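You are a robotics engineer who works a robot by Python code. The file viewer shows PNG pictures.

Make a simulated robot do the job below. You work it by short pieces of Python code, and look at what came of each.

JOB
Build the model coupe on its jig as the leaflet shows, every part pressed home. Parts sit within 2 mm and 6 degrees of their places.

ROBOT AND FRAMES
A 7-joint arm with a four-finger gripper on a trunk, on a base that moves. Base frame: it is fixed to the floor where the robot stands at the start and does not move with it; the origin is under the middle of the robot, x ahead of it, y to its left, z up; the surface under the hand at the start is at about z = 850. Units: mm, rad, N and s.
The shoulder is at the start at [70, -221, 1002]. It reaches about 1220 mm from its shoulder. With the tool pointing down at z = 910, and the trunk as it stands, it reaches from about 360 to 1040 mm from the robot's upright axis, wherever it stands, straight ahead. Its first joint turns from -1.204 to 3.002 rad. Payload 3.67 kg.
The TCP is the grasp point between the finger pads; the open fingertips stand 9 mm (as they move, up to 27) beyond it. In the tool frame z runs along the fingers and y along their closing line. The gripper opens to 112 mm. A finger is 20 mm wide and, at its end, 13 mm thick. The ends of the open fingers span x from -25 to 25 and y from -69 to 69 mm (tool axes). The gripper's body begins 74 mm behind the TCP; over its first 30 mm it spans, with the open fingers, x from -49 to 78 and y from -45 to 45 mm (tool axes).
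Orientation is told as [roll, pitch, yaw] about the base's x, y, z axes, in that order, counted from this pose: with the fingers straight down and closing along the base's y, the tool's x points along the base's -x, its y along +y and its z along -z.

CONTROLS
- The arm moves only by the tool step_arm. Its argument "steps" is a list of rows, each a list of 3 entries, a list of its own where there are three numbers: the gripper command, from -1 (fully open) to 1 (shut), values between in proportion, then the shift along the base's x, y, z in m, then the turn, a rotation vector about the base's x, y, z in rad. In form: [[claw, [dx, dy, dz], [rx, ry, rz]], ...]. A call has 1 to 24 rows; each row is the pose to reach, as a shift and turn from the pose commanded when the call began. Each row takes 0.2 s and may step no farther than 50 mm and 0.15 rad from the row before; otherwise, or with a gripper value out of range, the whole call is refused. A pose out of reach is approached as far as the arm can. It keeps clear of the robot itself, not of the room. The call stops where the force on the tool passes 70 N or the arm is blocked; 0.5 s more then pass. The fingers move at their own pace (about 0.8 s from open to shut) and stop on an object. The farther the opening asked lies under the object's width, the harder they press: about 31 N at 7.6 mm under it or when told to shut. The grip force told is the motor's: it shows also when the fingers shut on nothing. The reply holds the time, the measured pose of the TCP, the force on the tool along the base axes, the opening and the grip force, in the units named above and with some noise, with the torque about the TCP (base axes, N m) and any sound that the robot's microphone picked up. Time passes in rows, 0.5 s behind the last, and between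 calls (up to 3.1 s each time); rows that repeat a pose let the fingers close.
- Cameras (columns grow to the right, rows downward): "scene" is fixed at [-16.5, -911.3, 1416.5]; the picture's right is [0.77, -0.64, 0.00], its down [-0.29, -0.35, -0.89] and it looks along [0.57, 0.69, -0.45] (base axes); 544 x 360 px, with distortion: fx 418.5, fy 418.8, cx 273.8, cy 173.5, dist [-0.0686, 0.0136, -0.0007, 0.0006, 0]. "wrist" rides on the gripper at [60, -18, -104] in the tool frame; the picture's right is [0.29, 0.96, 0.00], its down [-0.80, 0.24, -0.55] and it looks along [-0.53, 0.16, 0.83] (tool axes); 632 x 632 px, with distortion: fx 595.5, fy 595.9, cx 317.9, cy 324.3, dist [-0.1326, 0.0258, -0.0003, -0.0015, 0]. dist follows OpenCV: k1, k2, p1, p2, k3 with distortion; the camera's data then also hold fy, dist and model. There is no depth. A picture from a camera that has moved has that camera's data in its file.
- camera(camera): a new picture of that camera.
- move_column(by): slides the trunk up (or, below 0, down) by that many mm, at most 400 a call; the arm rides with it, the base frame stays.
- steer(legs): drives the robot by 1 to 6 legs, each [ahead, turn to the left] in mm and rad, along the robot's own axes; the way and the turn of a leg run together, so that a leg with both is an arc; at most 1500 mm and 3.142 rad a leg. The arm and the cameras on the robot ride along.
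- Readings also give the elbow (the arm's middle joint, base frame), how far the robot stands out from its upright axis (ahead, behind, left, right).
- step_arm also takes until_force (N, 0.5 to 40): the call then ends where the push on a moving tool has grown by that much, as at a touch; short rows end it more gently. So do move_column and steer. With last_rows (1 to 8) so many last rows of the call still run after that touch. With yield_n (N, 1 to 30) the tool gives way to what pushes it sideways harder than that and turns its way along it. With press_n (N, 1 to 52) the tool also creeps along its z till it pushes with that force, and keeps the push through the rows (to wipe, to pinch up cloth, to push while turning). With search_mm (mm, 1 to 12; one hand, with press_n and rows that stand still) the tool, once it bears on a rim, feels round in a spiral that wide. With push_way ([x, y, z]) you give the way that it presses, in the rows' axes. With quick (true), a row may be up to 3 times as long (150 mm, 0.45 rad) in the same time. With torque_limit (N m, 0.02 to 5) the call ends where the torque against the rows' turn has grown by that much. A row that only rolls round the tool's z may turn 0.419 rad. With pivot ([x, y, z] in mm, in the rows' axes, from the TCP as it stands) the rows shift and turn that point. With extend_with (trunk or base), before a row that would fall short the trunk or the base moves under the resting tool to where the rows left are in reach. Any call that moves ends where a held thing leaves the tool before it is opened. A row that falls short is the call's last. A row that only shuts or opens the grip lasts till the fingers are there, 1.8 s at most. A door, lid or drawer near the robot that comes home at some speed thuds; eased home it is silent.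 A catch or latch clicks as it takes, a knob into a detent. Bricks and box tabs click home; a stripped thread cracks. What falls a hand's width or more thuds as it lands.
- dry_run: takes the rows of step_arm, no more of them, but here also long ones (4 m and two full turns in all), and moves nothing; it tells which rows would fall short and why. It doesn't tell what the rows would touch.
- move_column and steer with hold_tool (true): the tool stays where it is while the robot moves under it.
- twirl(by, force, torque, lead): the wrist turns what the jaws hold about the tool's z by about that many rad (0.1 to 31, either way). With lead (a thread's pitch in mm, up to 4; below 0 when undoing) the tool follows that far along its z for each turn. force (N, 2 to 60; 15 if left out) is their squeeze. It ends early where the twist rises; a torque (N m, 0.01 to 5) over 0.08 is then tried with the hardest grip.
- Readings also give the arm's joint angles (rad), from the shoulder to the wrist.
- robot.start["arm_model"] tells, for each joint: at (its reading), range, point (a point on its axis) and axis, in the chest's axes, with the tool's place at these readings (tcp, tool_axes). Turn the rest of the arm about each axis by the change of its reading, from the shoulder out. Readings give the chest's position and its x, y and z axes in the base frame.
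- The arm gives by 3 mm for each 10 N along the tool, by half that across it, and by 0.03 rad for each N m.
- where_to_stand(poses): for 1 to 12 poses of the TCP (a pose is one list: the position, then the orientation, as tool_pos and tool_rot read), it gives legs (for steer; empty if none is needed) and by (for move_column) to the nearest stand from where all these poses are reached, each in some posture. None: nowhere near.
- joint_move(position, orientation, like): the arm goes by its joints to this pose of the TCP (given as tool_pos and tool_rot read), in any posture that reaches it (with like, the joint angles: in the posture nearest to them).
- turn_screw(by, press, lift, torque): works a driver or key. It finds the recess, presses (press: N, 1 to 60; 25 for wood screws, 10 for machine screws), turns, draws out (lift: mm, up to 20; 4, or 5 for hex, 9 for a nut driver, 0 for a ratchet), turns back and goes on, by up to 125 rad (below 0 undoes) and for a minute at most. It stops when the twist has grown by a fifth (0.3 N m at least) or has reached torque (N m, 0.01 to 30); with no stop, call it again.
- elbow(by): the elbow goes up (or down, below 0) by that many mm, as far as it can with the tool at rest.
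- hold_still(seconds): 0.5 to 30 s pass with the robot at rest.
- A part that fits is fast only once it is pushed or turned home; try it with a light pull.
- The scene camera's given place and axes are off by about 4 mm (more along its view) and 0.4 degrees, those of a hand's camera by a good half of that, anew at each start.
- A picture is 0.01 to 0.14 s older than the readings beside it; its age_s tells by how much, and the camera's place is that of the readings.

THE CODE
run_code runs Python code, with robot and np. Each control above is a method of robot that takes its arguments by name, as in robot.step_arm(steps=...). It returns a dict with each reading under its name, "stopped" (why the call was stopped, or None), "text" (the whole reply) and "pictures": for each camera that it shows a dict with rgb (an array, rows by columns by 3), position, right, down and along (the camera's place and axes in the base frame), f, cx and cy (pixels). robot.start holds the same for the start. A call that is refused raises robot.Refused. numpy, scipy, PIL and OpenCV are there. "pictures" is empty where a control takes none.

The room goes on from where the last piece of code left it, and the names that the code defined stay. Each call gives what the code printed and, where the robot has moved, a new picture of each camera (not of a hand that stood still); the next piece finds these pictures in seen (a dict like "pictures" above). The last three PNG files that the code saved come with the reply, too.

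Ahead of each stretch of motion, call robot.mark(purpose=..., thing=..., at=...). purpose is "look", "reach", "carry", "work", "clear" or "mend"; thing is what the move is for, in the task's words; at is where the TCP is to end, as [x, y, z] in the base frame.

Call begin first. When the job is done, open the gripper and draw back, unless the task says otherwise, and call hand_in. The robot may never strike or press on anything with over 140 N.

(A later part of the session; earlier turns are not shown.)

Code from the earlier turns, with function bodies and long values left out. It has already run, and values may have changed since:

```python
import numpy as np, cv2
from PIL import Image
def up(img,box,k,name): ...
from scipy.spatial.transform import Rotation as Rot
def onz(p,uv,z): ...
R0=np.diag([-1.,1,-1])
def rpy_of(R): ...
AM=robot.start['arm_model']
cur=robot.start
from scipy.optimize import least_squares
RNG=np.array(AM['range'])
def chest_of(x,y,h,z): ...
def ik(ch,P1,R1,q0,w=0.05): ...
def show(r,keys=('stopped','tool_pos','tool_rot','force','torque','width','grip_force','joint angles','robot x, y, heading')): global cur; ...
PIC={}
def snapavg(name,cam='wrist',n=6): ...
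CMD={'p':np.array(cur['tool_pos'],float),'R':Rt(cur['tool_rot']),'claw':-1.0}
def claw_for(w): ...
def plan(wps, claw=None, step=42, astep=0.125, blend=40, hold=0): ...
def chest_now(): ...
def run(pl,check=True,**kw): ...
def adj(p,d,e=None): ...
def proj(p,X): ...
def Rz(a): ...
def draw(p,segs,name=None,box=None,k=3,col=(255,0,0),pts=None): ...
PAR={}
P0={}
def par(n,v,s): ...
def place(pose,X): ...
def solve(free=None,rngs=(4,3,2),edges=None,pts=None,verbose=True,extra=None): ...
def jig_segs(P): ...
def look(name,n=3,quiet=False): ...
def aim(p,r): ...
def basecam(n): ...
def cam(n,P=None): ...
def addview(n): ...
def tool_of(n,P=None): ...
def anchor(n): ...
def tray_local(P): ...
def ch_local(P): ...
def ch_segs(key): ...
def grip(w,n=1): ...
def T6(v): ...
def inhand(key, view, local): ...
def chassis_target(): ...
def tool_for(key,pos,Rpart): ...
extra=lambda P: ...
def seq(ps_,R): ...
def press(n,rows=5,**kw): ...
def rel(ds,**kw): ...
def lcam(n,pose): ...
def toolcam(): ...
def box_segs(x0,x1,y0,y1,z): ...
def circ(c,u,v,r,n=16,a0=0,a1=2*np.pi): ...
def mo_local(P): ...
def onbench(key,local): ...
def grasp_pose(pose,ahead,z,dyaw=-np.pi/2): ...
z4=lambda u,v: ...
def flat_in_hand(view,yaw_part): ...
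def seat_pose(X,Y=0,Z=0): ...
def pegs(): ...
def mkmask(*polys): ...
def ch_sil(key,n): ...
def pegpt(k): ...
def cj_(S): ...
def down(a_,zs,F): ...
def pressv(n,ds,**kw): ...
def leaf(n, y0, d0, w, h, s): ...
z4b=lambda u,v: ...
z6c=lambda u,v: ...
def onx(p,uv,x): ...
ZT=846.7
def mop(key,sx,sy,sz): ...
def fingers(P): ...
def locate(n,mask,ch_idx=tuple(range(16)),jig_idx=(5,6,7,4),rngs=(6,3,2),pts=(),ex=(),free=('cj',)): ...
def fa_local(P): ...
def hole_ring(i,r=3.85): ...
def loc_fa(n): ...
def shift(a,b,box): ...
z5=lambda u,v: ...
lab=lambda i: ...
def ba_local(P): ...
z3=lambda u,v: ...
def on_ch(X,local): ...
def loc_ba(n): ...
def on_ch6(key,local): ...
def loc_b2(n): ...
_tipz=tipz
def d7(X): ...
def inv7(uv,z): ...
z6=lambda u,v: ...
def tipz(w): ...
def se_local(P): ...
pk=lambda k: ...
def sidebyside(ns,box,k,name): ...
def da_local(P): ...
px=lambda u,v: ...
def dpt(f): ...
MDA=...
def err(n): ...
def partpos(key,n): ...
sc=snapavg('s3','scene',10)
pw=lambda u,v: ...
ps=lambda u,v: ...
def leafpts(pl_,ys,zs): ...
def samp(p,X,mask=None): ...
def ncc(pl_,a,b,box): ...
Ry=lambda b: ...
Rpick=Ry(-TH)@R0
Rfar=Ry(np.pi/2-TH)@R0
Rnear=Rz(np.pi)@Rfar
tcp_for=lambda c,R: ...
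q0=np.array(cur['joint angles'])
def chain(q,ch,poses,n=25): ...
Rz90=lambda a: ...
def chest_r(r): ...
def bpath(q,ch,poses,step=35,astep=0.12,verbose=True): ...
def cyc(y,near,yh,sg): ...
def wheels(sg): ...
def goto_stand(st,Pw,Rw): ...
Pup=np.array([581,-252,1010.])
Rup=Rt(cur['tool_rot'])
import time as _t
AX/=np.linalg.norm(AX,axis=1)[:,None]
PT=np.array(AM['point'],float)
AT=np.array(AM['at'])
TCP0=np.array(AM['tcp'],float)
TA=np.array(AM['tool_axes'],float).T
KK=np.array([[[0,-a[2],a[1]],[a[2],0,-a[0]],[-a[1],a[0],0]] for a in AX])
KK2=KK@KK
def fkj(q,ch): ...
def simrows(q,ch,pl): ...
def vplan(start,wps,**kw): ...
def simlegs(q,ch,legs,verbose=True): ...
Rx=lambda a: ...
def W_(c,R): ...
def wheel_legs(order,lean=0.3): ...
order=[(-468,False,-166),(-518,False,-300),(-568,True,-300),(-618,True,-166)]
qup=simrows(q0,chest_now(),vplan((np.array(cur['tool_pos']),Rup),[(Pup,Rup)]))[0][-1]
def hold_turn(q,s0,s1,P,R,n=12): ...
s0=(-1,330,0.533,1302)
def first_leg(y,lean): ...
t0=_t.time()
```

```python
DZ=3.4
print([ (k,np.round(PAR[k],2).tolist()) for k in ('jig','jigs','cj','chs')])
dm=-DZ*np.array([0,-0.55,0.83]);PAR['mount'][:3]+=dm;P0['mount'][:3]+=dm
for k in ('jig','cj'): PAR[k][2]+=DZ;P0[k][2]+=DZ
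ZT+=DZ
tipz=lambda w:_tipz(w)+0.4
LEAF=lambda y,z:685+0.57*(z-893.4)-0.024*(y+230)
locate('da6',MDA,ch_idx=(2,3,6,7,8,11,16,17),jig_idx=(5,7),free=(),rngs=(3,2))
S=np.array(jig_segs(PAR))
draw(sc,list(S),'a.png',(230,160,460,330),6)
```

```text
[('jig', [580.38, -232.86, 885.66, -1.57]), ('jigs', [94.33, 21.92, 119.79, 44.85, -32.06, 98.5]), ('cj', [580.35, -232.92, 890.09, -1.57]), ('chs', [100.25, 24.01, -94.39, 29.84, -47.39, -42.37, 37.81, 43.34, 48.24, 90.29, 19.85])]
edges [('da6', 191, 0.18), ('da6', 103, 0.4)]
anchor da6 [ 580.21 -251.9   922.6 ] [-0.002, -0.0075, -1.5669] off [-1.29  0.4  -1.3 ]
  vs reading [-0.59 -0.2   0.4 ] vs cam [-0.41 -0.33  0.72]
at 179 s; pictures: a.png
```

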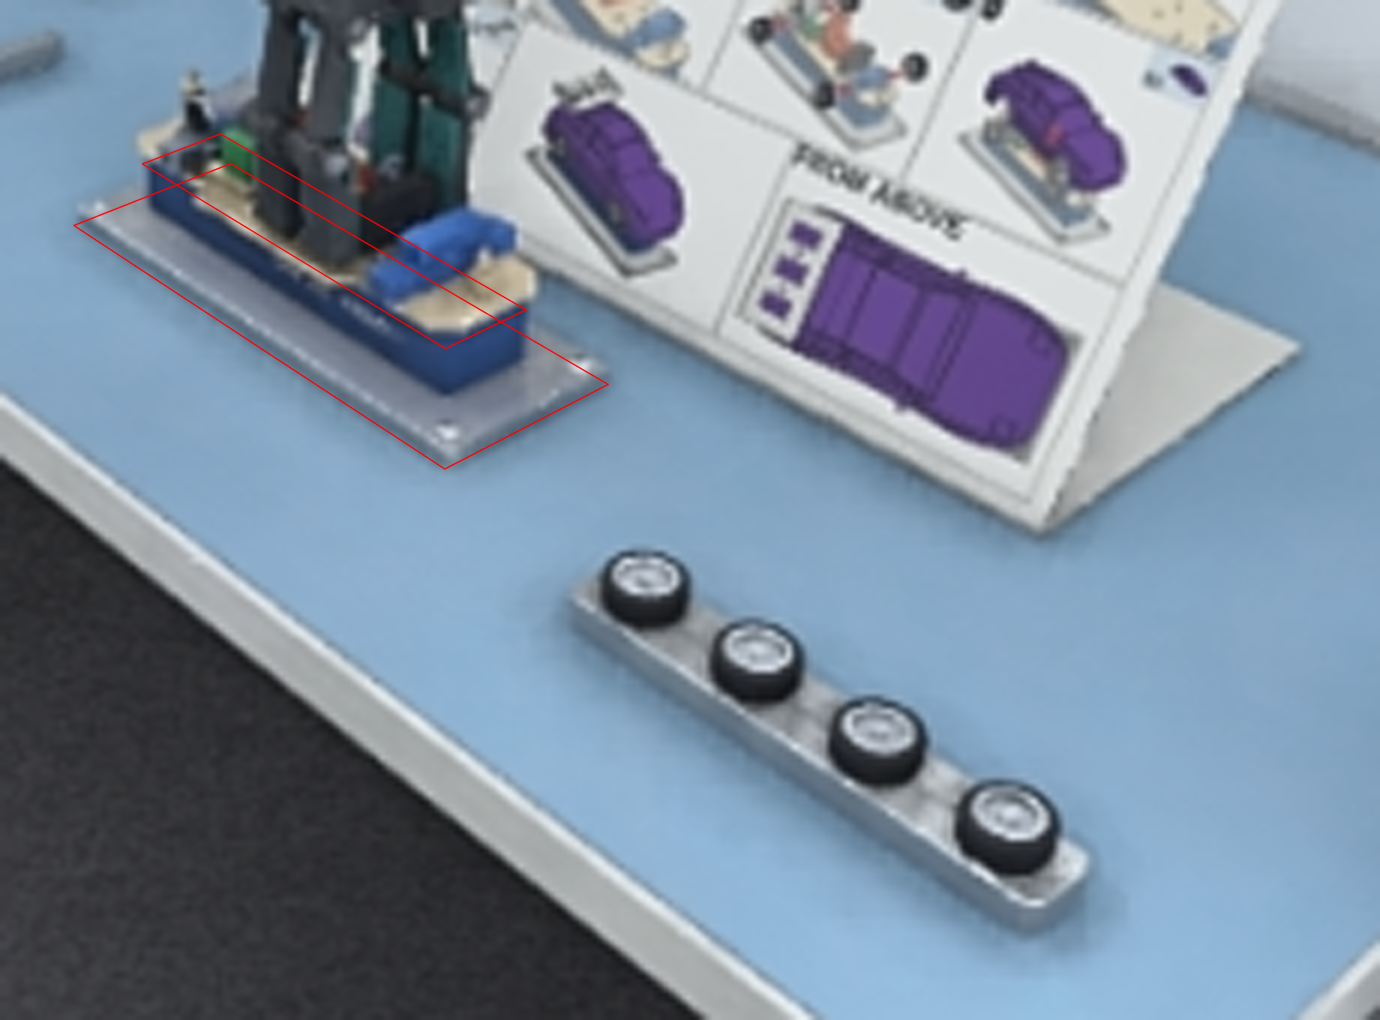

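```python
q6=lambda u,v:np.array([(u+.5)/6-.5+230,(v+.5)/6-.5+160])
pW=cam('W0')
obs=[(S[5][0],q6(455,449)),(S[4][0],q6(604,368)),(S[6][0],q6(81,211)),(S[1][0],q6(450,338)),([LEAF(-526,854),-526,854],q6(1044,526)),([LEAF(-526,1120),-524,1120],np.array([461,121.5])),([LEAF(-106,1120),-106,1120],np.array([318.5,82.5]))]
print([np.round(o[0]) for o in obs])
def f(x):
    p=adj(sc,x[:6]);r=[(proj(p,[X])[0]-uv)/(0.5 if i<5 else 1.5) for i,(X,uv) in enumerate(obs)]
    h0=onz(pW,pw(1082,158),x[6]);h1=onz(pW,pw(636,20),x[6])
    r+=[(proj(p,[h0])[0]-ps(227,210))/0.4,(proj(p,[h1])[0]-ps(413,330))/0.4]
    return np.r_[np.concatenate(r),x[:3]/[3,3,5],x[3:6]/6]
r_=least_squares(f,np.r_[np.zeros(6),876]);print(np.round(r_.x,1),np.round(r_.fun,1))
SC=adj(sc,r_.x[:6]);zt=r_.x[6]
print('hubs',[np.round(onz(SC,ps(*q),zt),1) for q in [(227,210),(413,330),(614,464),(833,603)]])
print('edge',[np.round(onz(SC,q6(*q),850),1) for q in [(0,393),(400,700),(815,1018)]])
print('edge white lower',[np.round(onz(SC,q6(*q),850),1) for q in [(0,403),(400,712),(800,1019)]])
print('rack',[np.round(onz(SC,ps(*q),z),1) for q,z in [((880,795),850),((105,278),850),((880,752),862),((105,243),862)]])
```

```text
[array([ 536., -353.,  857.]), array([ 625., -353.,  857.]), array([ 535., -113.,  857.]), array([ 559., -327.,  889.]), array([ 670., -526.,  854.]), array([ 821., -524., 1120.]), array([ 811., -106., 1120.])]
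[ -0.    1.7  -6.8   3.5   2.2  -2.1 874.3] [-1.9  1.   2.5  0.  -0.2  0.3 -0.1 -1.8 -2.2  1.7 -0.5 -1.9 -0.1 -1.5  0.8  0.2  0.8 -0.1 -0.   0.6 -1.4  0.6  0.4 -0.4]
hubs [array([ 520. , -467.2,  874.3]), array([ 520.1, -517.3,  874.3]), array([ 519.2, -568.2,  874.3]), array([ 519.7, -618.3,  874.3])]
edge [array([ 431.9, -200.6,  850. ]), array([ 431.3, -439.4,  850. ]), array([ 430.1, -619.3,  850. ])]
edge white lower [array([ 427.9, -206.4,  850. ]), array([ 427.3, -443.9,  850. ]), array([ 426.5, -616.7,  850. ])]
rack [array([ 509.2, -640.3,  850. ]), array([ 507.5, -446.1,  850. ]), array([ 506.7, -640. ,  862. ]), array([ 504.6, -448. ,  862. ])]
at 179 s; pictures: none, as the robot has not moved
```

```python
TH=np.radians(81);Rpick=Ry(-TH)@R0;Rfar=Ry(np.pi/2-TH)@R0;Rnear=Rz(np.pi)@Rfar
h1=0.28;ch1=chest_of(-1,330,h1,1302)
qp,e=ik(ch1,*W_([520,-467.5,867.5],Rpick),[2.2,1.29,-0.97,1.63,-1.07,1.74,0.26]);print(np.round(qp,2),e)
Rlook=Ry(-np.radians(50))@R0;Plook=np.array([468,-470,940.])
ql=simrows(qp,ch1,vplan(W_([520,-467.5,867.5],Rpick),[(Plook,Rlook)]))[0][-1];print('look',np.round(ql,2))
qs=simrows(q0,chest_now(),vplan((np.array(cur['tool_pos']),Rup),[(np.array([581,-252,1000.]),Rup)]))[0][-1]
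for f_ in np.linspace(0,1,9):
    P,R,Pp,J=fkj(qs+(ql-qs)*f_,ch1);print(np.round(P),np.round(R[:,2],2),'cam',np.round(P+R@[78,-18,-100]),'elbow',np.round(Pp[3]))
q,tot,w=simlegs(qp,ch1,wheel_legs(order,0.15)[1:]);print(tot,w)
print(rpy_of(Rlook),rpy_of(Rpick))
```

```text
[ 2.21  1.24 -0.97  1.66 -1.08  1.67  0.26] 3.3711703206924383e-06
look [ 2.11  0.92 -1.19  1.83 -1.15  1.43  0.51]
[ 417. -379. 1000.] [-0.  0. -1.] cam [ 419. -299. 1100.] elbow [ 339. -184. 1655.]
[ 406. -442.  984.] [-0.03 -0.24 -0.97] cam [ 396. -341. 1063.] elbow [ 369. -185. 1633.]
[ 410. -494.  978.] [ 0.02 -0.43 -0.9 ] cam [ 378. -384. 1035.] elbow [ 397. -186. 1610.]
[ 424. -532.  976.] [ 0.14 -0.56 -0.82] cam [ 367. -424. 1015.] elbow [ 422. -188. 1584.]
[ 445. -552.  972.] [ 0.29 -0.59 -0.75] cam [ 362. -458.  998.] elbow [ 443. -191. 1556.]
[ 465. -553.  965.] [ 0.46 -0.55 -0.7 ] cam [ 360. -481.  983.] elbow [ 461. -195. 1527.]
[ 478. -536.  955.] [ 0.61 -0.42 -0.68] cam [ 358. -494.  969.] elbow [ 475. -199. 1498.]
[ 480. -507.  946.] [ 0.71 -0.23 -0.66] cam [ 353. -496.  955.] elbow [ 485. -204. 1468.]
[ 468. -470.  940.] [ 0.77 -0.   -0.64] cam [ 341. -488.  945.] elbow [ 492. -210. 1438.]
far    17 [1.76, 0.01, -1.05, 1.85, -1.81, 1.04, 1.72] marg 0.3 5 step 0.17 s6 1.02 err 0.0 elbow [ 631.  242. 1384.]
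pick   17 [2.27, 1.29, -1.03, 1.54, -1.12, 1.63, 0.34] marg 0.35 5 step 0.16 s6 1.02 err 0.0 elbow [ 362. -325. 1360.]
far    17 [1.69, 0.23, -1.14, 1.65, -1.83, 1.12, 1.66] marg 0.35 5 step 0.14 s6 1.11 err 0.0 elbow [ 647.  131. 1345.]
pick   17 [2.31, 1.35, -1.06, 1.4, -1.15, 1.58, 0.43] marg 0.39 5 step 0.13 s6 1.11 err 0.0 elbow [ 340. -337. 1345.]
near   30 [1.6, 0.26, -1.2, 2.06, -1.27, 1.3, -2.1] marg 0.35 5 step 0.1 s6 1.3 err 0.0 elbow [ 648.  115. 1303.]
pick   30 [2.3, 1.41, -1.04, 1.24, -1.18, 1.55, 0.53] marg 0.38 5 step 0.11 s6 1.3 err 0.0 elbow [ 319. -347. 1323.]
near   30 [1.61, -0.01, -1.14, 2.28, -1.17, 1.3, -2.07] marg 0.21 3 step 0.11 s6 1.3 err 0.0 elbow [ 636.  252. 1308.]
42.50439207263382 {'marg': np.float64(0.21337623626394242), 'step': np.float64(0.1719936060542373), 'err': np.float64(9.79621742067939e-13), 's6': np.float64(1.0224500730750188)}
[ 0.   -0.87  0.  ] [ 0.   -1.41  0.  ]
at 179 s; pictures: none, as the robot has not moved
```

```python
robot.mark(purpose='clear',thing='dashboard',at=[581.,-252.,1000.])
c_=claw_for(62);c0=CMD['claw'];c2=claw_for(38)
r=robot.step_arm(steps=[[c0,[0,0,-0.0025],[0,0,0]],[c_,[0,0,-0.0025],[0,0,0]],[c_,[0,0,-0.0025],[0,0,0]],[c_,[0,0,0.012],[0,0,0]],[c_,[0,0,0.045],[0,0,0]],[c_,[0,0,0.07],[0,0,0]],[c2,[0,0,0.078],[0,0,0]]]);show(r)
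CMD['claw']=c2
look('da8',2,True)
robot.mark(purpose='reach',thing='wheel',at=[float(x) for x in tcp_for([520,-467.5,867.5],Rpick)])
show(robot.steer(legs=[[0,-0.253]]))
r=robot.joint_move(position=Plook.tolist(),orientation=[0,-float(np.radians(50)),0],like=[float(x) for x in ql]);show(r)
CMD['p'],CMD['R']=Plook.copy(),Rlook.copy()
look('w1',4)
Image.fromarray(cv2.resize(PIC['w1']['rgb'],None,fx=2,fy=2,interpolation=cv2.INTER_CUBIC)).save('a.png')
Image.fromarray(PIC['da8']['rgb']).save('b.png')
```

```text
stopped: None; tool_pos: [576.2, -245.6, 1011.1]; tool_rot: [0.003, -0.003, -1.567]; force: [0.5, 0.1, 0.1]; torque: [-0.02, -0.02, 0.02]; width: 37.9; grip_force: 0.1; joint angles: [2.85, 0.688, -1.253, 2.035, 0.227, -0.38, 0.564]; robot x, y, heading: [-3.7, 325.7, 0.533]
  >> joints allow a turn about the tool's z of: [3.316, -3.84]
stopped: None; tool_pos: [415.3, -373.3, 1010.2]; tool_rot: [0.0, -0.002, -1.823]; force: [0.4, -0.4, 0.4]; torque: [-0.02, -0.02, -0.01]; width: 37.9; grip_force: 0.1; joint angles: [2.848, 0.688, -1.253, 2.033, 0.227, -0.382, 0.564]; robot x, y, heading: [-3.1, 327.1, 0.276]
stopped: None; tool_pos: [468.4, -471.2, 938.7]; tool_rot: [0.001, -0.875, 0.003]; force: [0.6, -0.2, -0.8]; torque: [0.02, 0.01, 0.01]; width: 37.9; grip_force: 0.1; joint angles: [2.098, 0.901, -1.199, 1.859, -1.141, 1.456, 0.496]; robot x, y, heading: [-3.0, 327.1, 0.276]
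w1 cam-implied tool [ 469.75 -470.96  938.2 ] [0.0018, -0.8745, 0.0046] - cmd [ 1.75 -0.96 -1.8 ] [ 1.2 -1.8  6. ] - reading [ 1.35  0.24 -0.5 ]
at 190 s; pictures: scene, wrist, a.png, b.png
```

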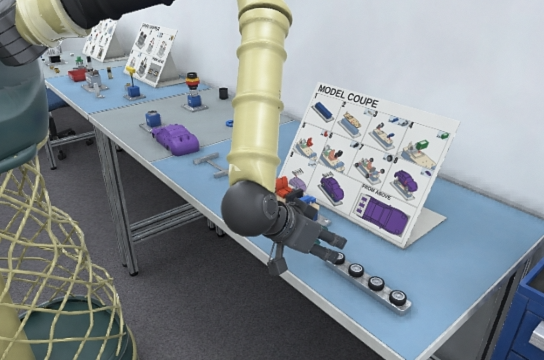

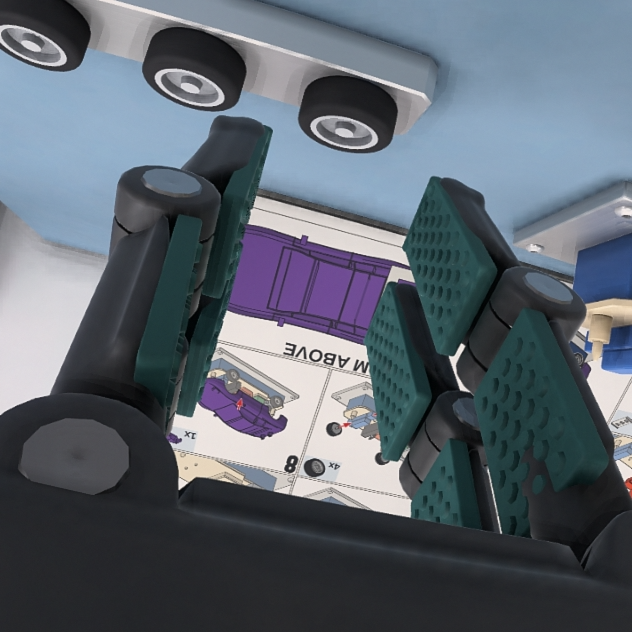

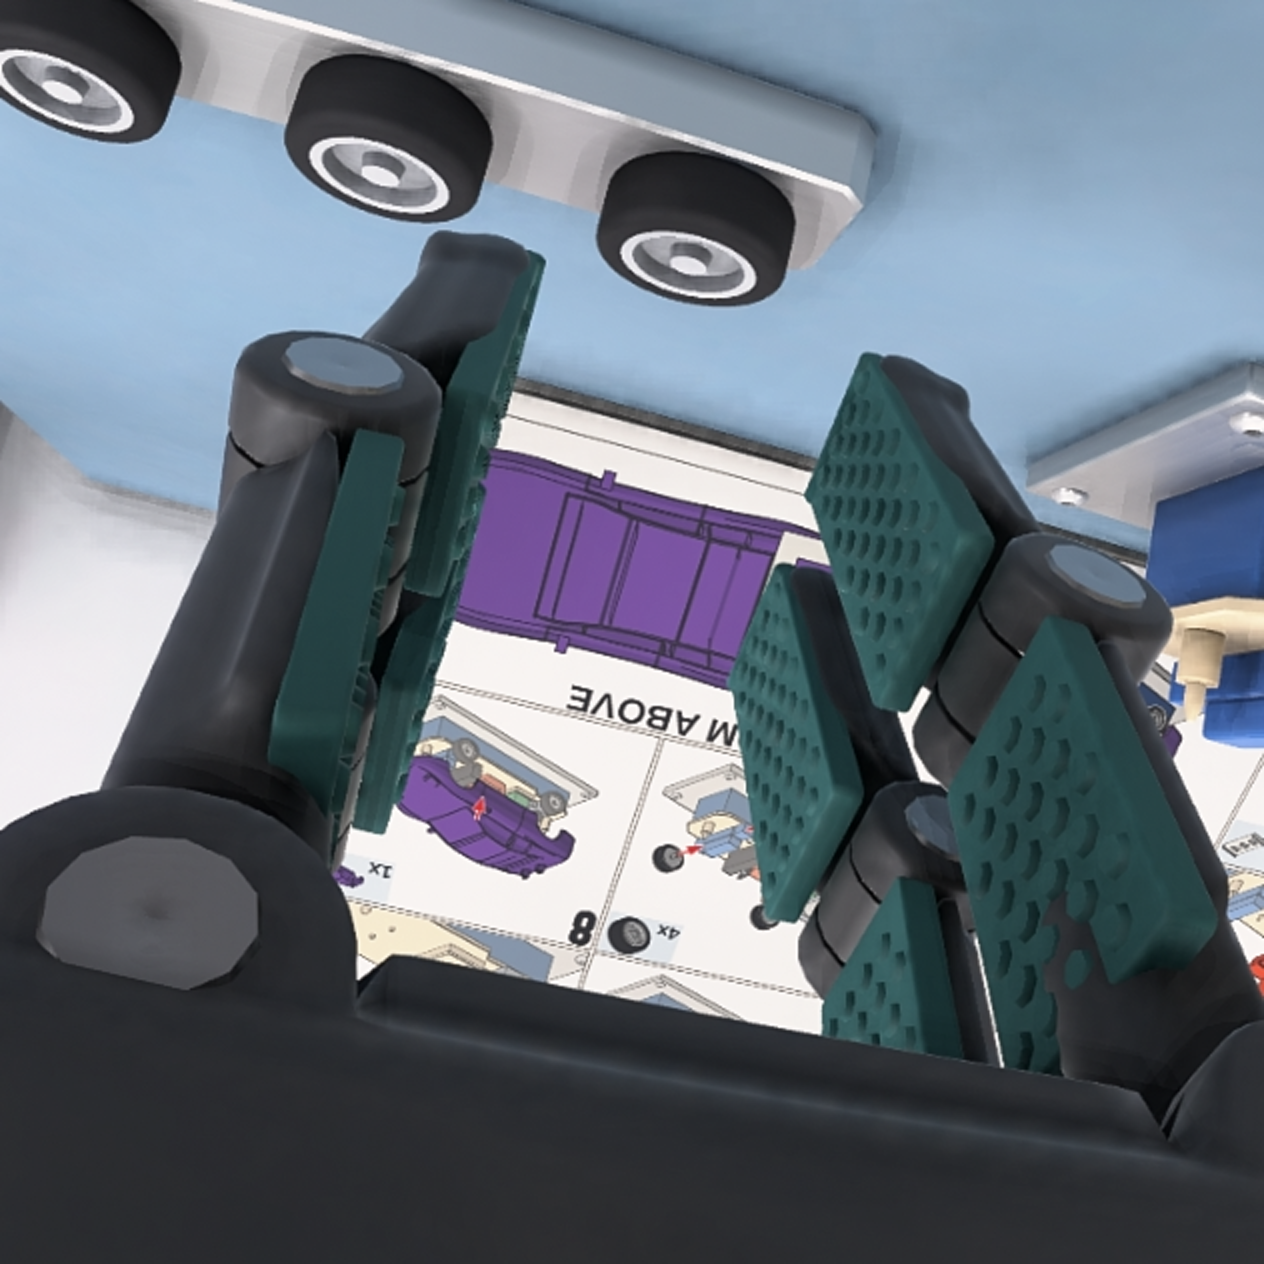

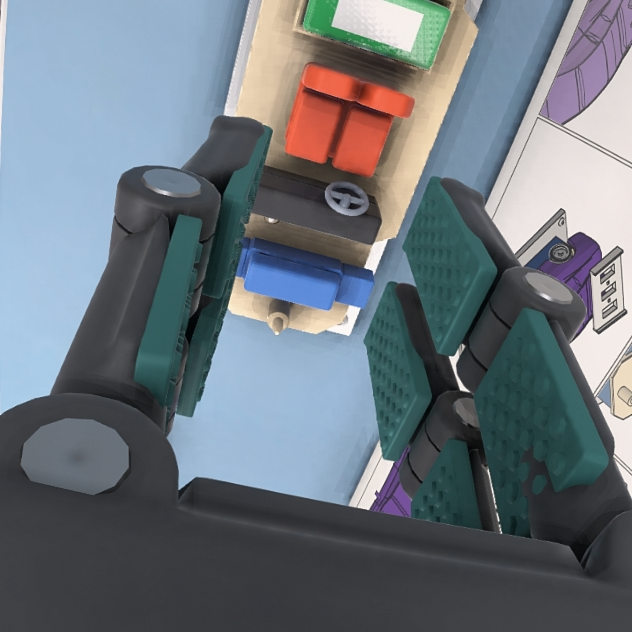

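```python
s4=snapavg('s4','scene',8);up(s4['rgb'],(210,165,370,295),7,'b.png')
Image.fromarray(cv2.resize(PIC['w1']['rgb'][::-1,::-1][632-175:632,632-460:632-120],None,fx=4,fy=4,interpolation=cv2.INTER_CUBIC)).save('a.png')
```

```text
pos spread [0. 0. 0.]
at 190 s; pictures: b.png, a.png
```

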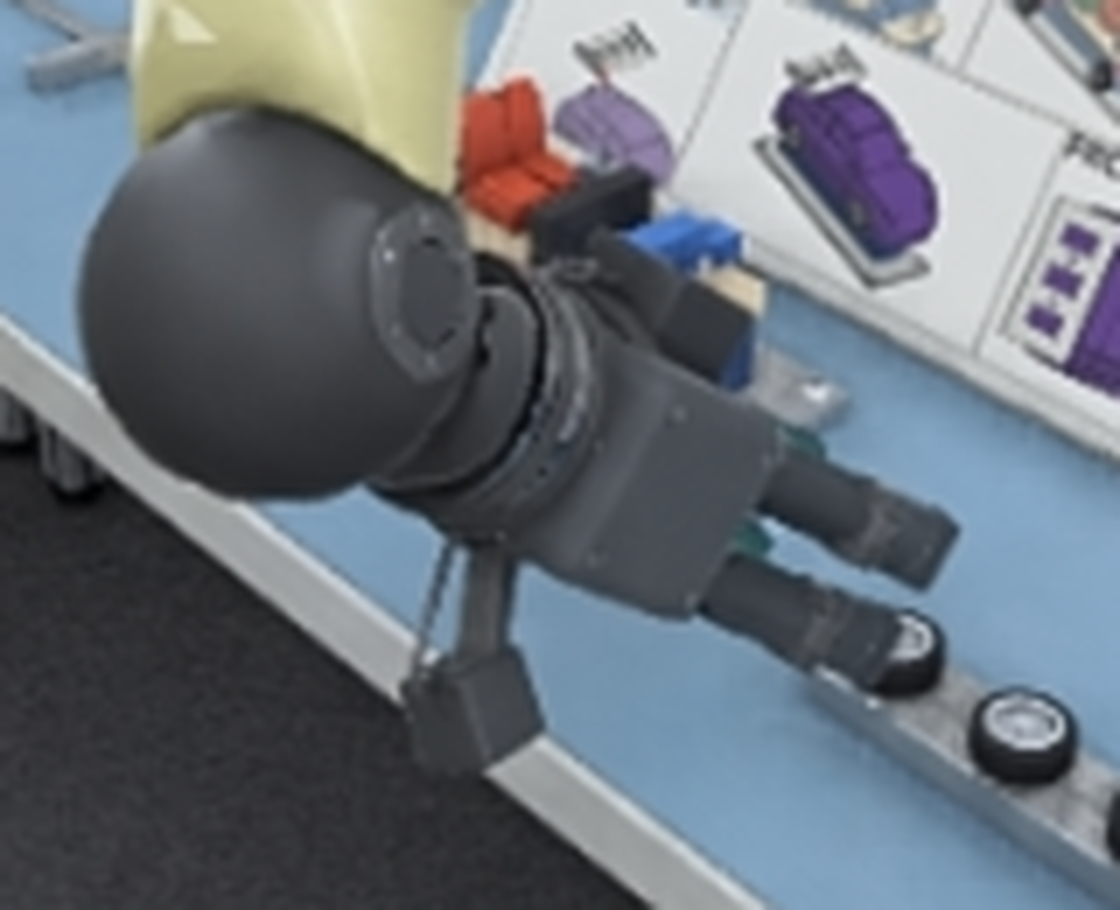

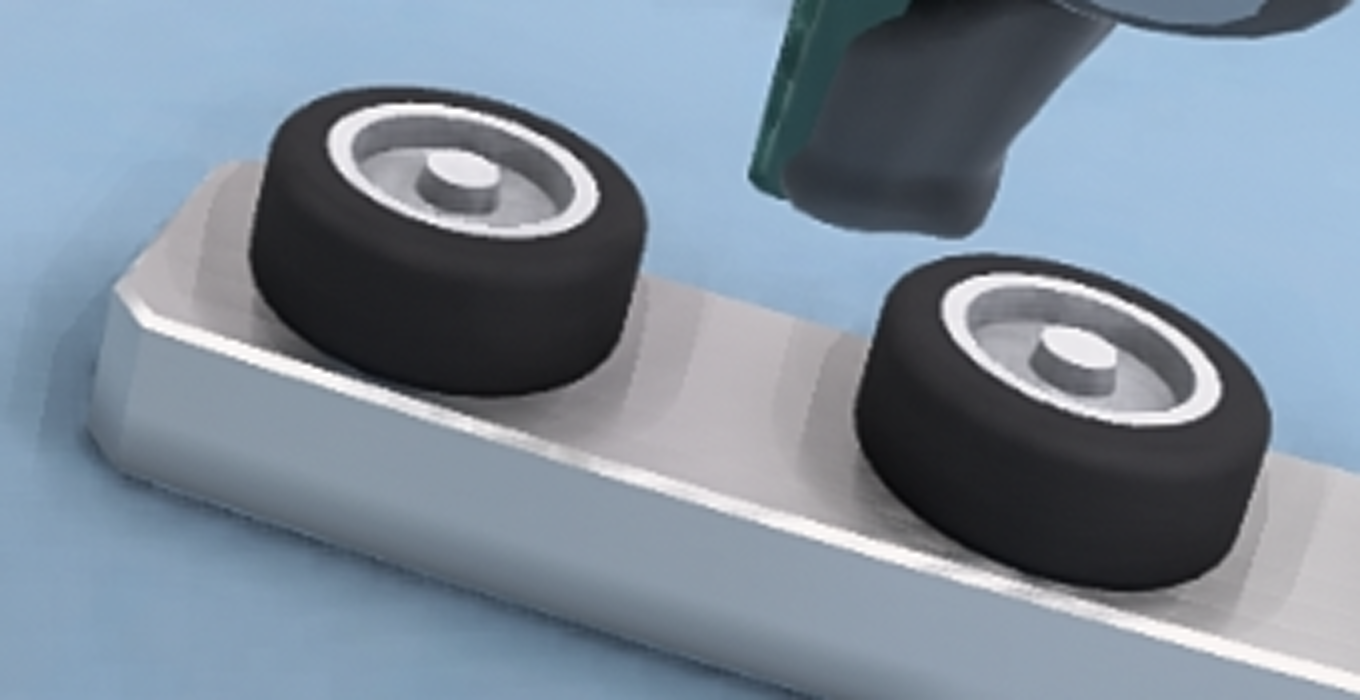

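```python
from scipy.spatial import ConvexHull
par('whs',[15,14,2.2,10.5,0.],[0.4,1.5,0.7,0.5,0.5])   # R, t, shoulder, rim radius, rim height over the tyre's face
par('rack',[520,-542.7,862,0.],[2,2,2,0.01]);par('racks',[16,100],[0.5,3]);par('wz',[867.5],[3])
for i in range(4): par(f'wh{i}',[520,-467.5-50*i],[2,2])
def wprof(P,ph,al,sg):
    R,t,c=P['whs'][:3];r=R-c+c*np.cos(al);z=sg*(t/2-c+c*np.sin(al));return np.stack([r*np.cos(ph),r*np.sin(ph),z],-1)
_ph,_al,_sg=[a.ravel() for a in np.meshgrid(np.linspace(0,2*np.pi,120,endpoint=False),np.linspace(0,np.pi/2,10),[-1,1])]
def wsil(n,tf,minlen=7):
    # tf(P,X): wheel-local -> world
    uv=proj(cam(n),tf(PAR,wprof(PAR,_ph,_al,_sg)));h=ConvexHull(uv).vertices;keep=[h[0]]
    for a,b in zip(h[1:],np.r_[h[2:],h[:1]]):
        if np.linalg.norm(uv[a]-uv[keep[-1]])>=minlen or np.linalg.norm(uv[b]-uv[a])>minlen: keep.append(a)
    k=np.array(keep);ph,al,sg=_ph[k],_al[k],_sg[k]
    def f(P):
        X=tf(P,wprof(P,ph,al,sg));return np.stack([X,np.roll(X,-1,0)],1)
    return f
def wrim(tf): return lambda P: tf(P,np.array(circ([0,0,P['whs'][1]/2+P['whs'][4]],[1,0,0],[0,1,0],P['whs'][3],28)))
def inrack(i): return lambda P,X: X+np.r_[P[f'wh{i}'],P['wz']]
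def rack_segs(P):
    w,L=P['racks'];h=ZT-P['rack'][2];A=lambda *a:np.array(a,float)
    return place(P['rack'],[(A(w,-L+8,-.3),A(w,L-8,-.3)),(A(-w,-L+8,-.8),A(-w,L-8,-.8)),(A(-w,-L+8,h),A(-w,L-8,h)),(A(-w+5,L,-.3),A(w-5,L,-.3))])
NOM=np.zeros((632,632),np.uint8)
Mw1=mkmask([(205,110),(275,110),(275,200),(180,200)])
def fitw(rngs):
    E=[('w1',wsil('w1',inrack(i)),None,Mw1,1.0) for i in range(3)]+[('W0',wsil('W0',inrack(i),5),None,NOM,1.0) for i in range(2)]
    E+=[('w1',wrim(inrack(i)),None,Mw1,0) for i in range(3)]+[('W0',wrim(inrack(i)),None,NOM,0) for i in range(2)]
    solve(free=['whs','wz','wh0','wh1','wh2','e_w1'],rngs=rngs,edges=E,pts=[]);return E
hub=lambda i:(lambda P:[np.r_[P[f'wh{i}'],P['wz'][0]+P['whs'][1]/2]])
solve(free=['wz','wh0','wh1','wh2','e_w1'],rngs=(2,),edges=[],pts=[('w1',hub(0),np.array([343.3,131.7]),1),('w1',hub(1),np.array([189.3,87.5]),1),('w1',hub(2),np.array([31.5,45]),1),('W0',hub(0),pw(1082,158),1),('W0',hub(1),pw(636,20),1)])
E=fitw((4,3));E=fitw((2,1.5))
draw(cam('w1'),[s for e in E if e[0]=='w1' for s in e[1](PAR)]+list(rack_segs(PAR)),'a.png',(0,0,460,175),3)
Pt,Rt_=tool_of('w1');SC4=adj(s4,r_.x[:6])
bx=lambda x0,x1,y0,y1,z0,z1:[(Pt+Rt_@a,Pt+Rt_@b) for a,b in box_segs(x0,x1,y0,y1,z0)+box_segs(x0,x1,y0,y1,z1)]
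draw(SC4,bx(-49,78,-45,45,-74,-104)+bx(-25,25,-32,32,27,27),'b.png',(210,165,370,295),7,pts=[cam('w1')['position'],Pt+Rt_@[0,0,-221.5]])
```

```text
edges []
pts 0.03
wz [869.1] +- [0.678]
wh0 [520.21, -467.91] +- [0.463, 0.375]
wh1 [520.49, -517.58] +- [0.457, 0.364]
wh2 [520.05, -566.97] +- [0.846, 0.588]
edges [('w1', 71, 0.41), ('w1', 71, 0.36), ('w1', 30, 0.35), ('W0', 50, 0.12), ('W0', 28, 0.11), ('w1', 28, 0.07), ('w1', 28, 0.07), ('w1', 21, 0.11), ('W0', 28, 0.11), ('W0', 13, 0.14)]
whs [15.29, 8.57, -2.01, 11.0, 2.68] +- [0.033, 0.135, 0.157, 0.024, 0.068]
wz [870.09] +- [0.616]
wh0 [520.33, -468.03] +- [0.061, 0.068]
wh1 [520.35, -517.8] +- [0.067, 0.043]
wh2 [520.39, -567.57] +- [0.121, 0.14]
edges [('w1', 54, 0.22), ('w1', 48, 0.31), ('w1', 22, 0.19), ('W0', 13, 0.49), ('W0', 8, 0.54), ('w1', 28, 0.08), ('w1', 28, 0.07), ('w1', 21, 0.09), ('W0', 28, 0.08), ('W0', 13, 0.07)]
whs [14.95, 9.23, -1.98, 11.02, 2.45] +- [0.093, 0.098, 0.093, 0.025, 0.057]
wz [869.74] +- [0.618]
wh0 [520.35, -468.0] +- [0.066, 0.072]
wh1 [520.39, -517.87] +- [0.077, 0.054]
wh2 [520.35, -567.74] +- [0.134, 0.153]
at 190 s; pictures: a.png, b.png
```

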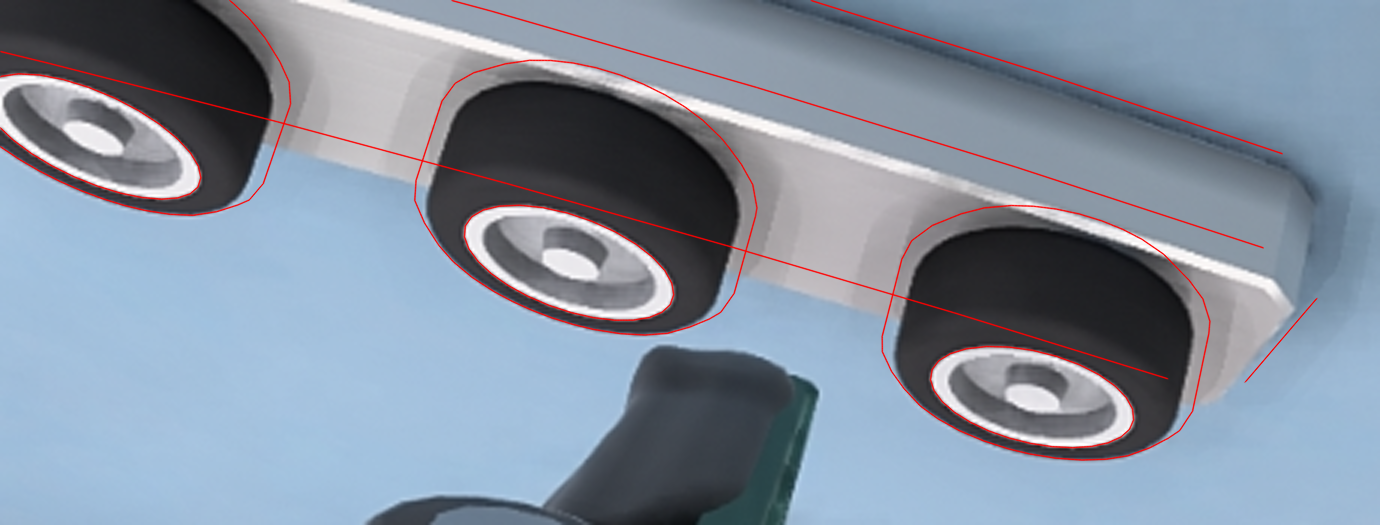

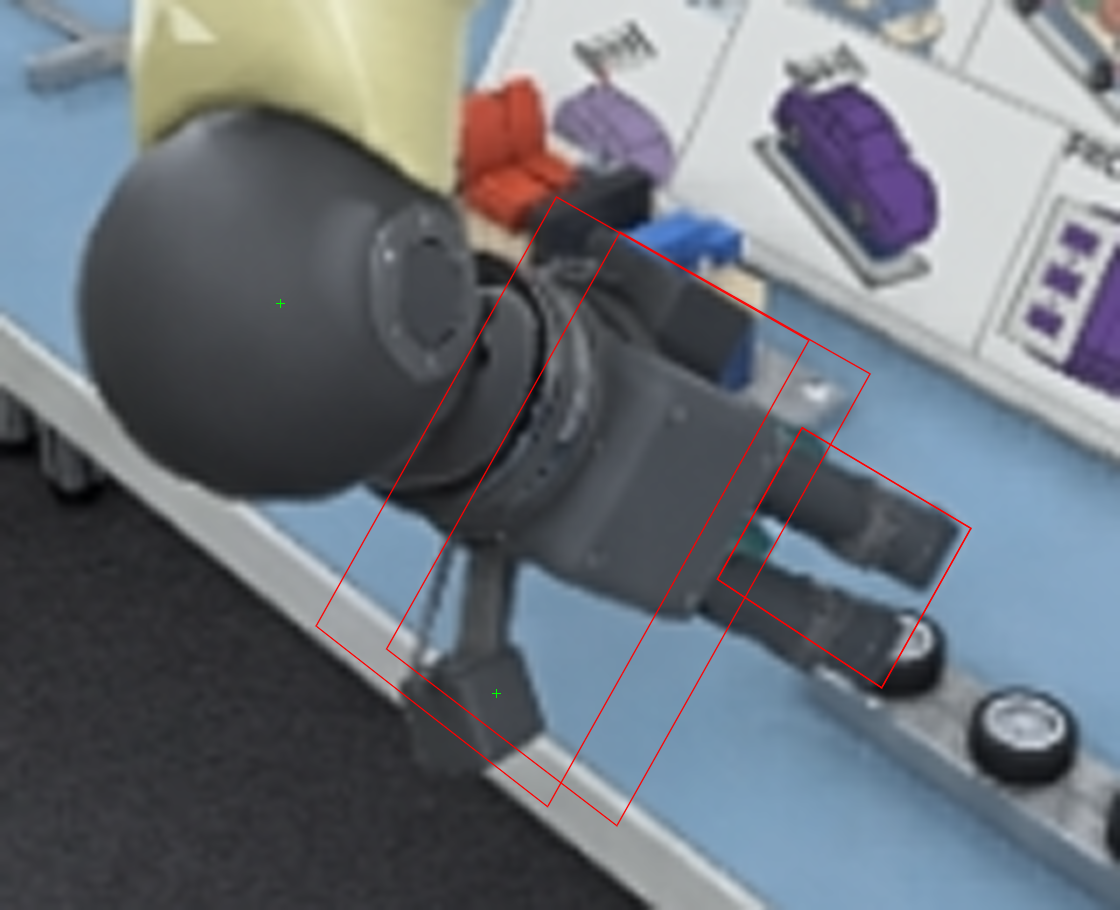

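```python
par('whs',[15,12.5,2.0,11.0,0.],[0.4,1.5,0.25,0.3,0.15]);par('wz',[870.5],[3]);par('rack',[520.3,-543,864.3,0.],[2,2,2,0.01])
E=fitw((3,2));E=fitw((2,1.5))
solve(free=['rack','racks'],rngs=(5,3,2),edges=[('w1',rack_segs,[0,1,2,3],Mw1),('W0',rack_segs,[0,3],NOM)],pts=[])
draw(cam('w1'),[s for e in E if e[0]=='w1' for s in e[1](PAR)]+list(rack_segs(PAR)),'a.png',(0,0,460,175),3)
print(PAR['e_w1'])
```

```text
edges [('w1', 71, 0.08), ('w1', 74, 0.05), ('w1', 40, 0.07), ('W0', 51, 0.09), ('W0', 29, 0.09), ('w1', 28, 0.06), ('w1', 28, 0.08), ('w1', 21, 0.09), ('W0', 28, 0.12), ('W0', 13, 0.08)]
whs [15.41, 11.99, 2.01, 11.01, -0.07] +- [0.032, 0.094, 0.105, 0.024, 0.046]
wz [870.85] +- [0.614]
wh0 [520.37, -468.0] +- [0.061, 0.067]
wh1 [520.4, -517.86] +- [0.066, 0.042]
wh2 [520.43, -567.72] +- [0.111, 0.134]
edges [('w1', 71, 0.07), ('w1', 73, 0.05), ('w1', 42, 0.07), ('W0', 51, 0.09), ('W0', 29, 0.1), ('w1', 28, 0.07), ('w1', 28, 0.09), ('w1', 21, 0.09), ('W0', 28, 0.11), ('W0', 13, 0.09)]
whs [15.41, 11.89, 1.93, 11.01, -0.04] +- [0.032, 0.093, 0.103, 0.024, 0.046]
wz [870.92] +- [0.613]
wh0 [520.37, -468.01] +- [0.061, 0.067]
wh1 [520.38, -517.86] +- [0.066, 0.042]
wh2 [520.43, -567.72] +- [0.11, 0.134]
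edges [('w1', 218, 0.14), ('W0', 80, 0.24)]
rack [520.665, -543.6671, 864.637, 0.0009] +- [0.127, 1.664, 0.069, 0.002]
racks [15.74, 98.5] +- [0.067, 1.665]
[-0.24  0.16 -0.54  1.43  0.65  0.82]
at 190 s; pictures: a.png
```

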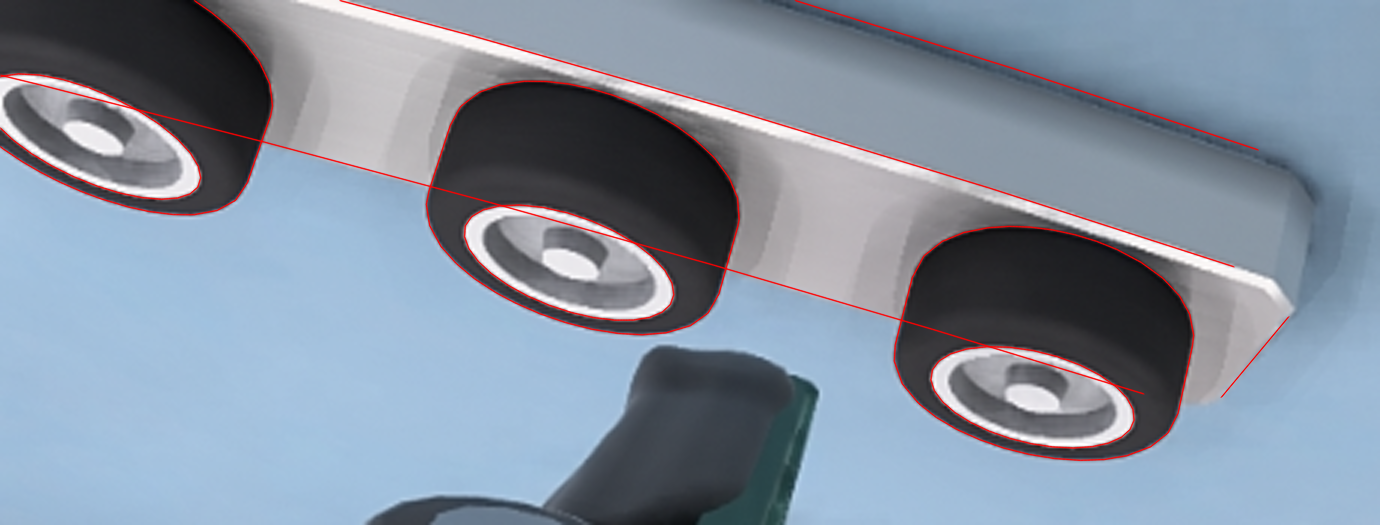

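```python
def tcam(n):
    p=dict(cam(n));Pt,Rt_=tool_of(n)
    p['position']=Rt_.T@(np.array(p['position'])-Pt)
    for k in ('right','down','along'): p[k]=Rt_.T@np.array(p[k])
    return p
tc=tcam('w1');print(tc['position'])
def pad_segs(w,x1=25,x0=5,zt=27.4):
    S=[]
    for sy in (-1,1):
        y=sy*w/2
        for sx in (-1,1):
            A=np.array([[sx*x1,y,zt-26],[sx*x1,y,zt],[sx*x0,y,zt],[sx*x0,y,zt-26]],float);S+=[(A[0],A[1]),(A[1],A[2]),(A[2],A[3])]
        S+=[(np.array([x1,y,zt]),np.array([x1,y+sy*13,zt]))]
    return S
draw(tc,pad_segs(37.9),'a.png',(190,95,520,370),4)
print(tipz(37.9),tipz(31))
```

```text
[  62.45  -19.58 -109.38]
26.952499999999997 27.125
at 190 s; pictures: a.png
```

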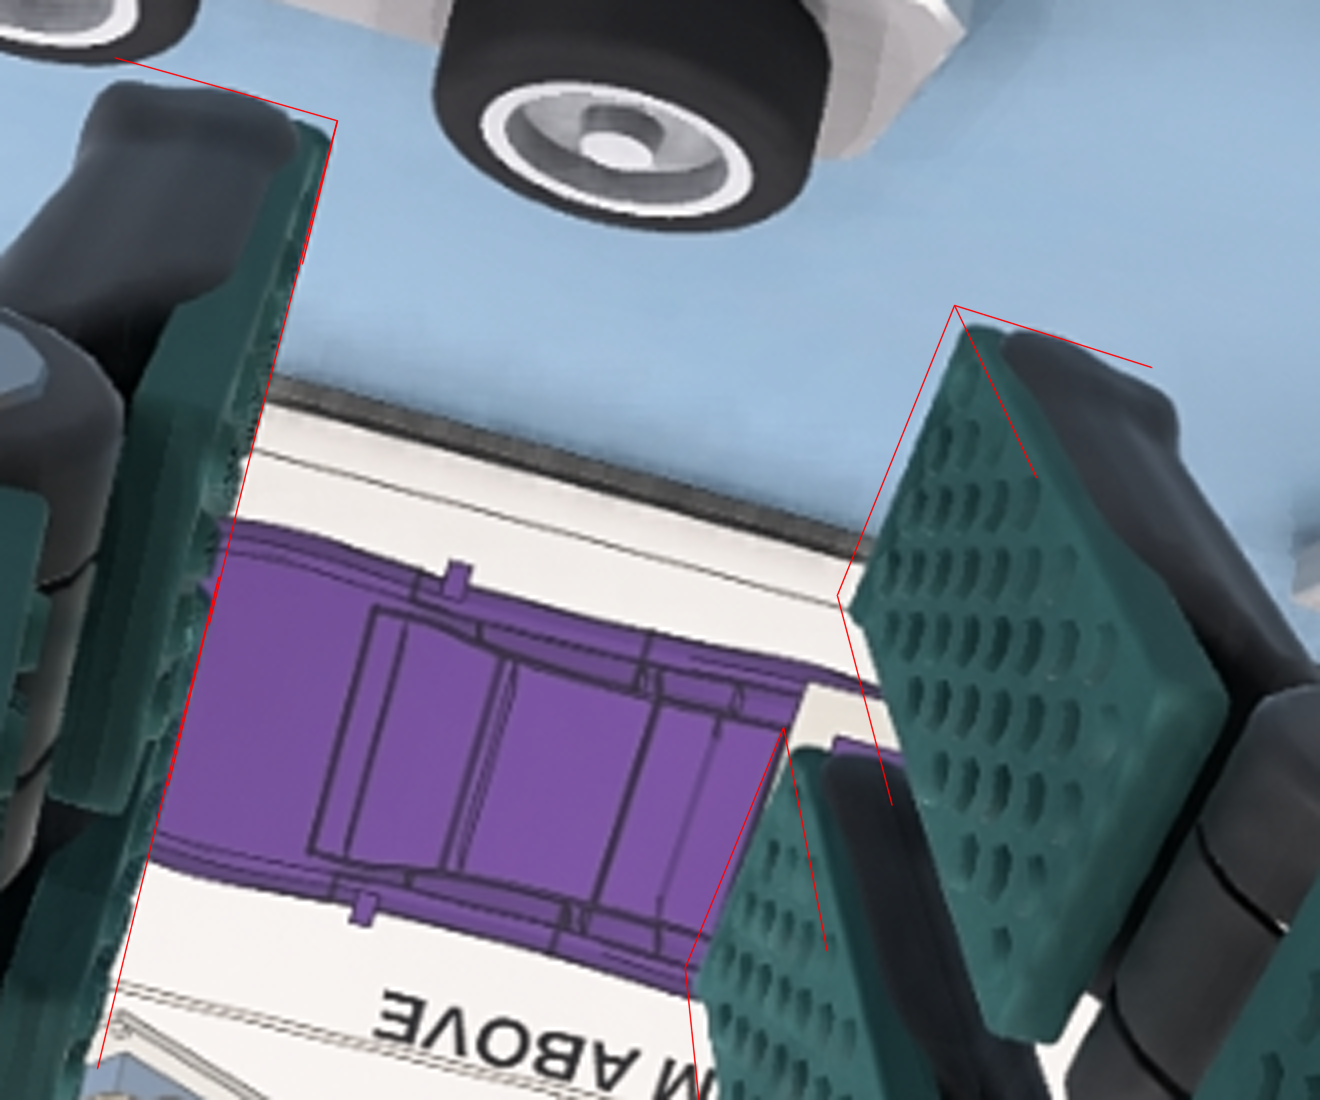

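```python
WH=np.array([20.3,0,23.2])
PAR['wh3'][:]=[520.45,-617.6];P0['wh3'][:]=[520.45,-617.6]
wc=lambda i:np.r_[PAR[f'wh{i}'],PAR['wz']]
anchor('w1')
gp=tcp_for(wc(0),Rpick);print(gp)
robot.mark(purpose='reach',thing='wheel',at=[float(x) for x in gp])
a_=aim(gp+[-12,0,6],Rpick)
mid=aim(gp+[-24,0,20],Ry(-np.radians(70))@R0)
pl=plan([mid,a_],blend=30,hold=2);print(len(pl))
run(pl)
look('w2',4)
def wdraw(n,idx,name,box=None,k=2):
    S=[s for i in idx for s in list(wsil(n,inrack(i))(PAR))+list(wrim(inrack(i))(PAR))]+list(rack_segs(PAR))
    return draw(cam(n),S,name,box,k)
wdraw('w2',[0,1],'a.png')
```

```text
anchor w1 [ 468.31 -471.46  939.04] [0.0005, -0.8764, 0.0043] off [ 0.31 -1.46 -0.96]
[ 500.63 -468.01  894.6 ]
8
stopped: None; tool_pos: [489.0, -466.9, 902.3]; tool_rot: [0.004, -1.41, -0.013]; force: [-0.1, 0.1, -1.2]; torque: [-0.04, 0.0, 0.01]; width: 37.9; grip_force: 0.0; joint angles: [2.204, 1.162, -1.037, 1.787, -1.038, 1.77, 0.227]; robot x, y, heading: [-3.0, 327.0, 0.276]
  >> mean force: [0.1, 0.22, 0.02] | joints allow a turn about the tool's z of: [2.793, -3.491]
  err vs cmd [ 0.67 -0.35  0.73] [ 1.  -0.  -4.4] mrad
w2 cam-implied tool [ 490.4  -465.9   903.57] [-0.0023, -1.4113, -0.0067] - cmd [2.07 0.65 2.  ] [-0.  -1.3 -4.3] - reading [1.4  1.   1.27]
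at 193 s; pictures: scene, wrist, a.png
```

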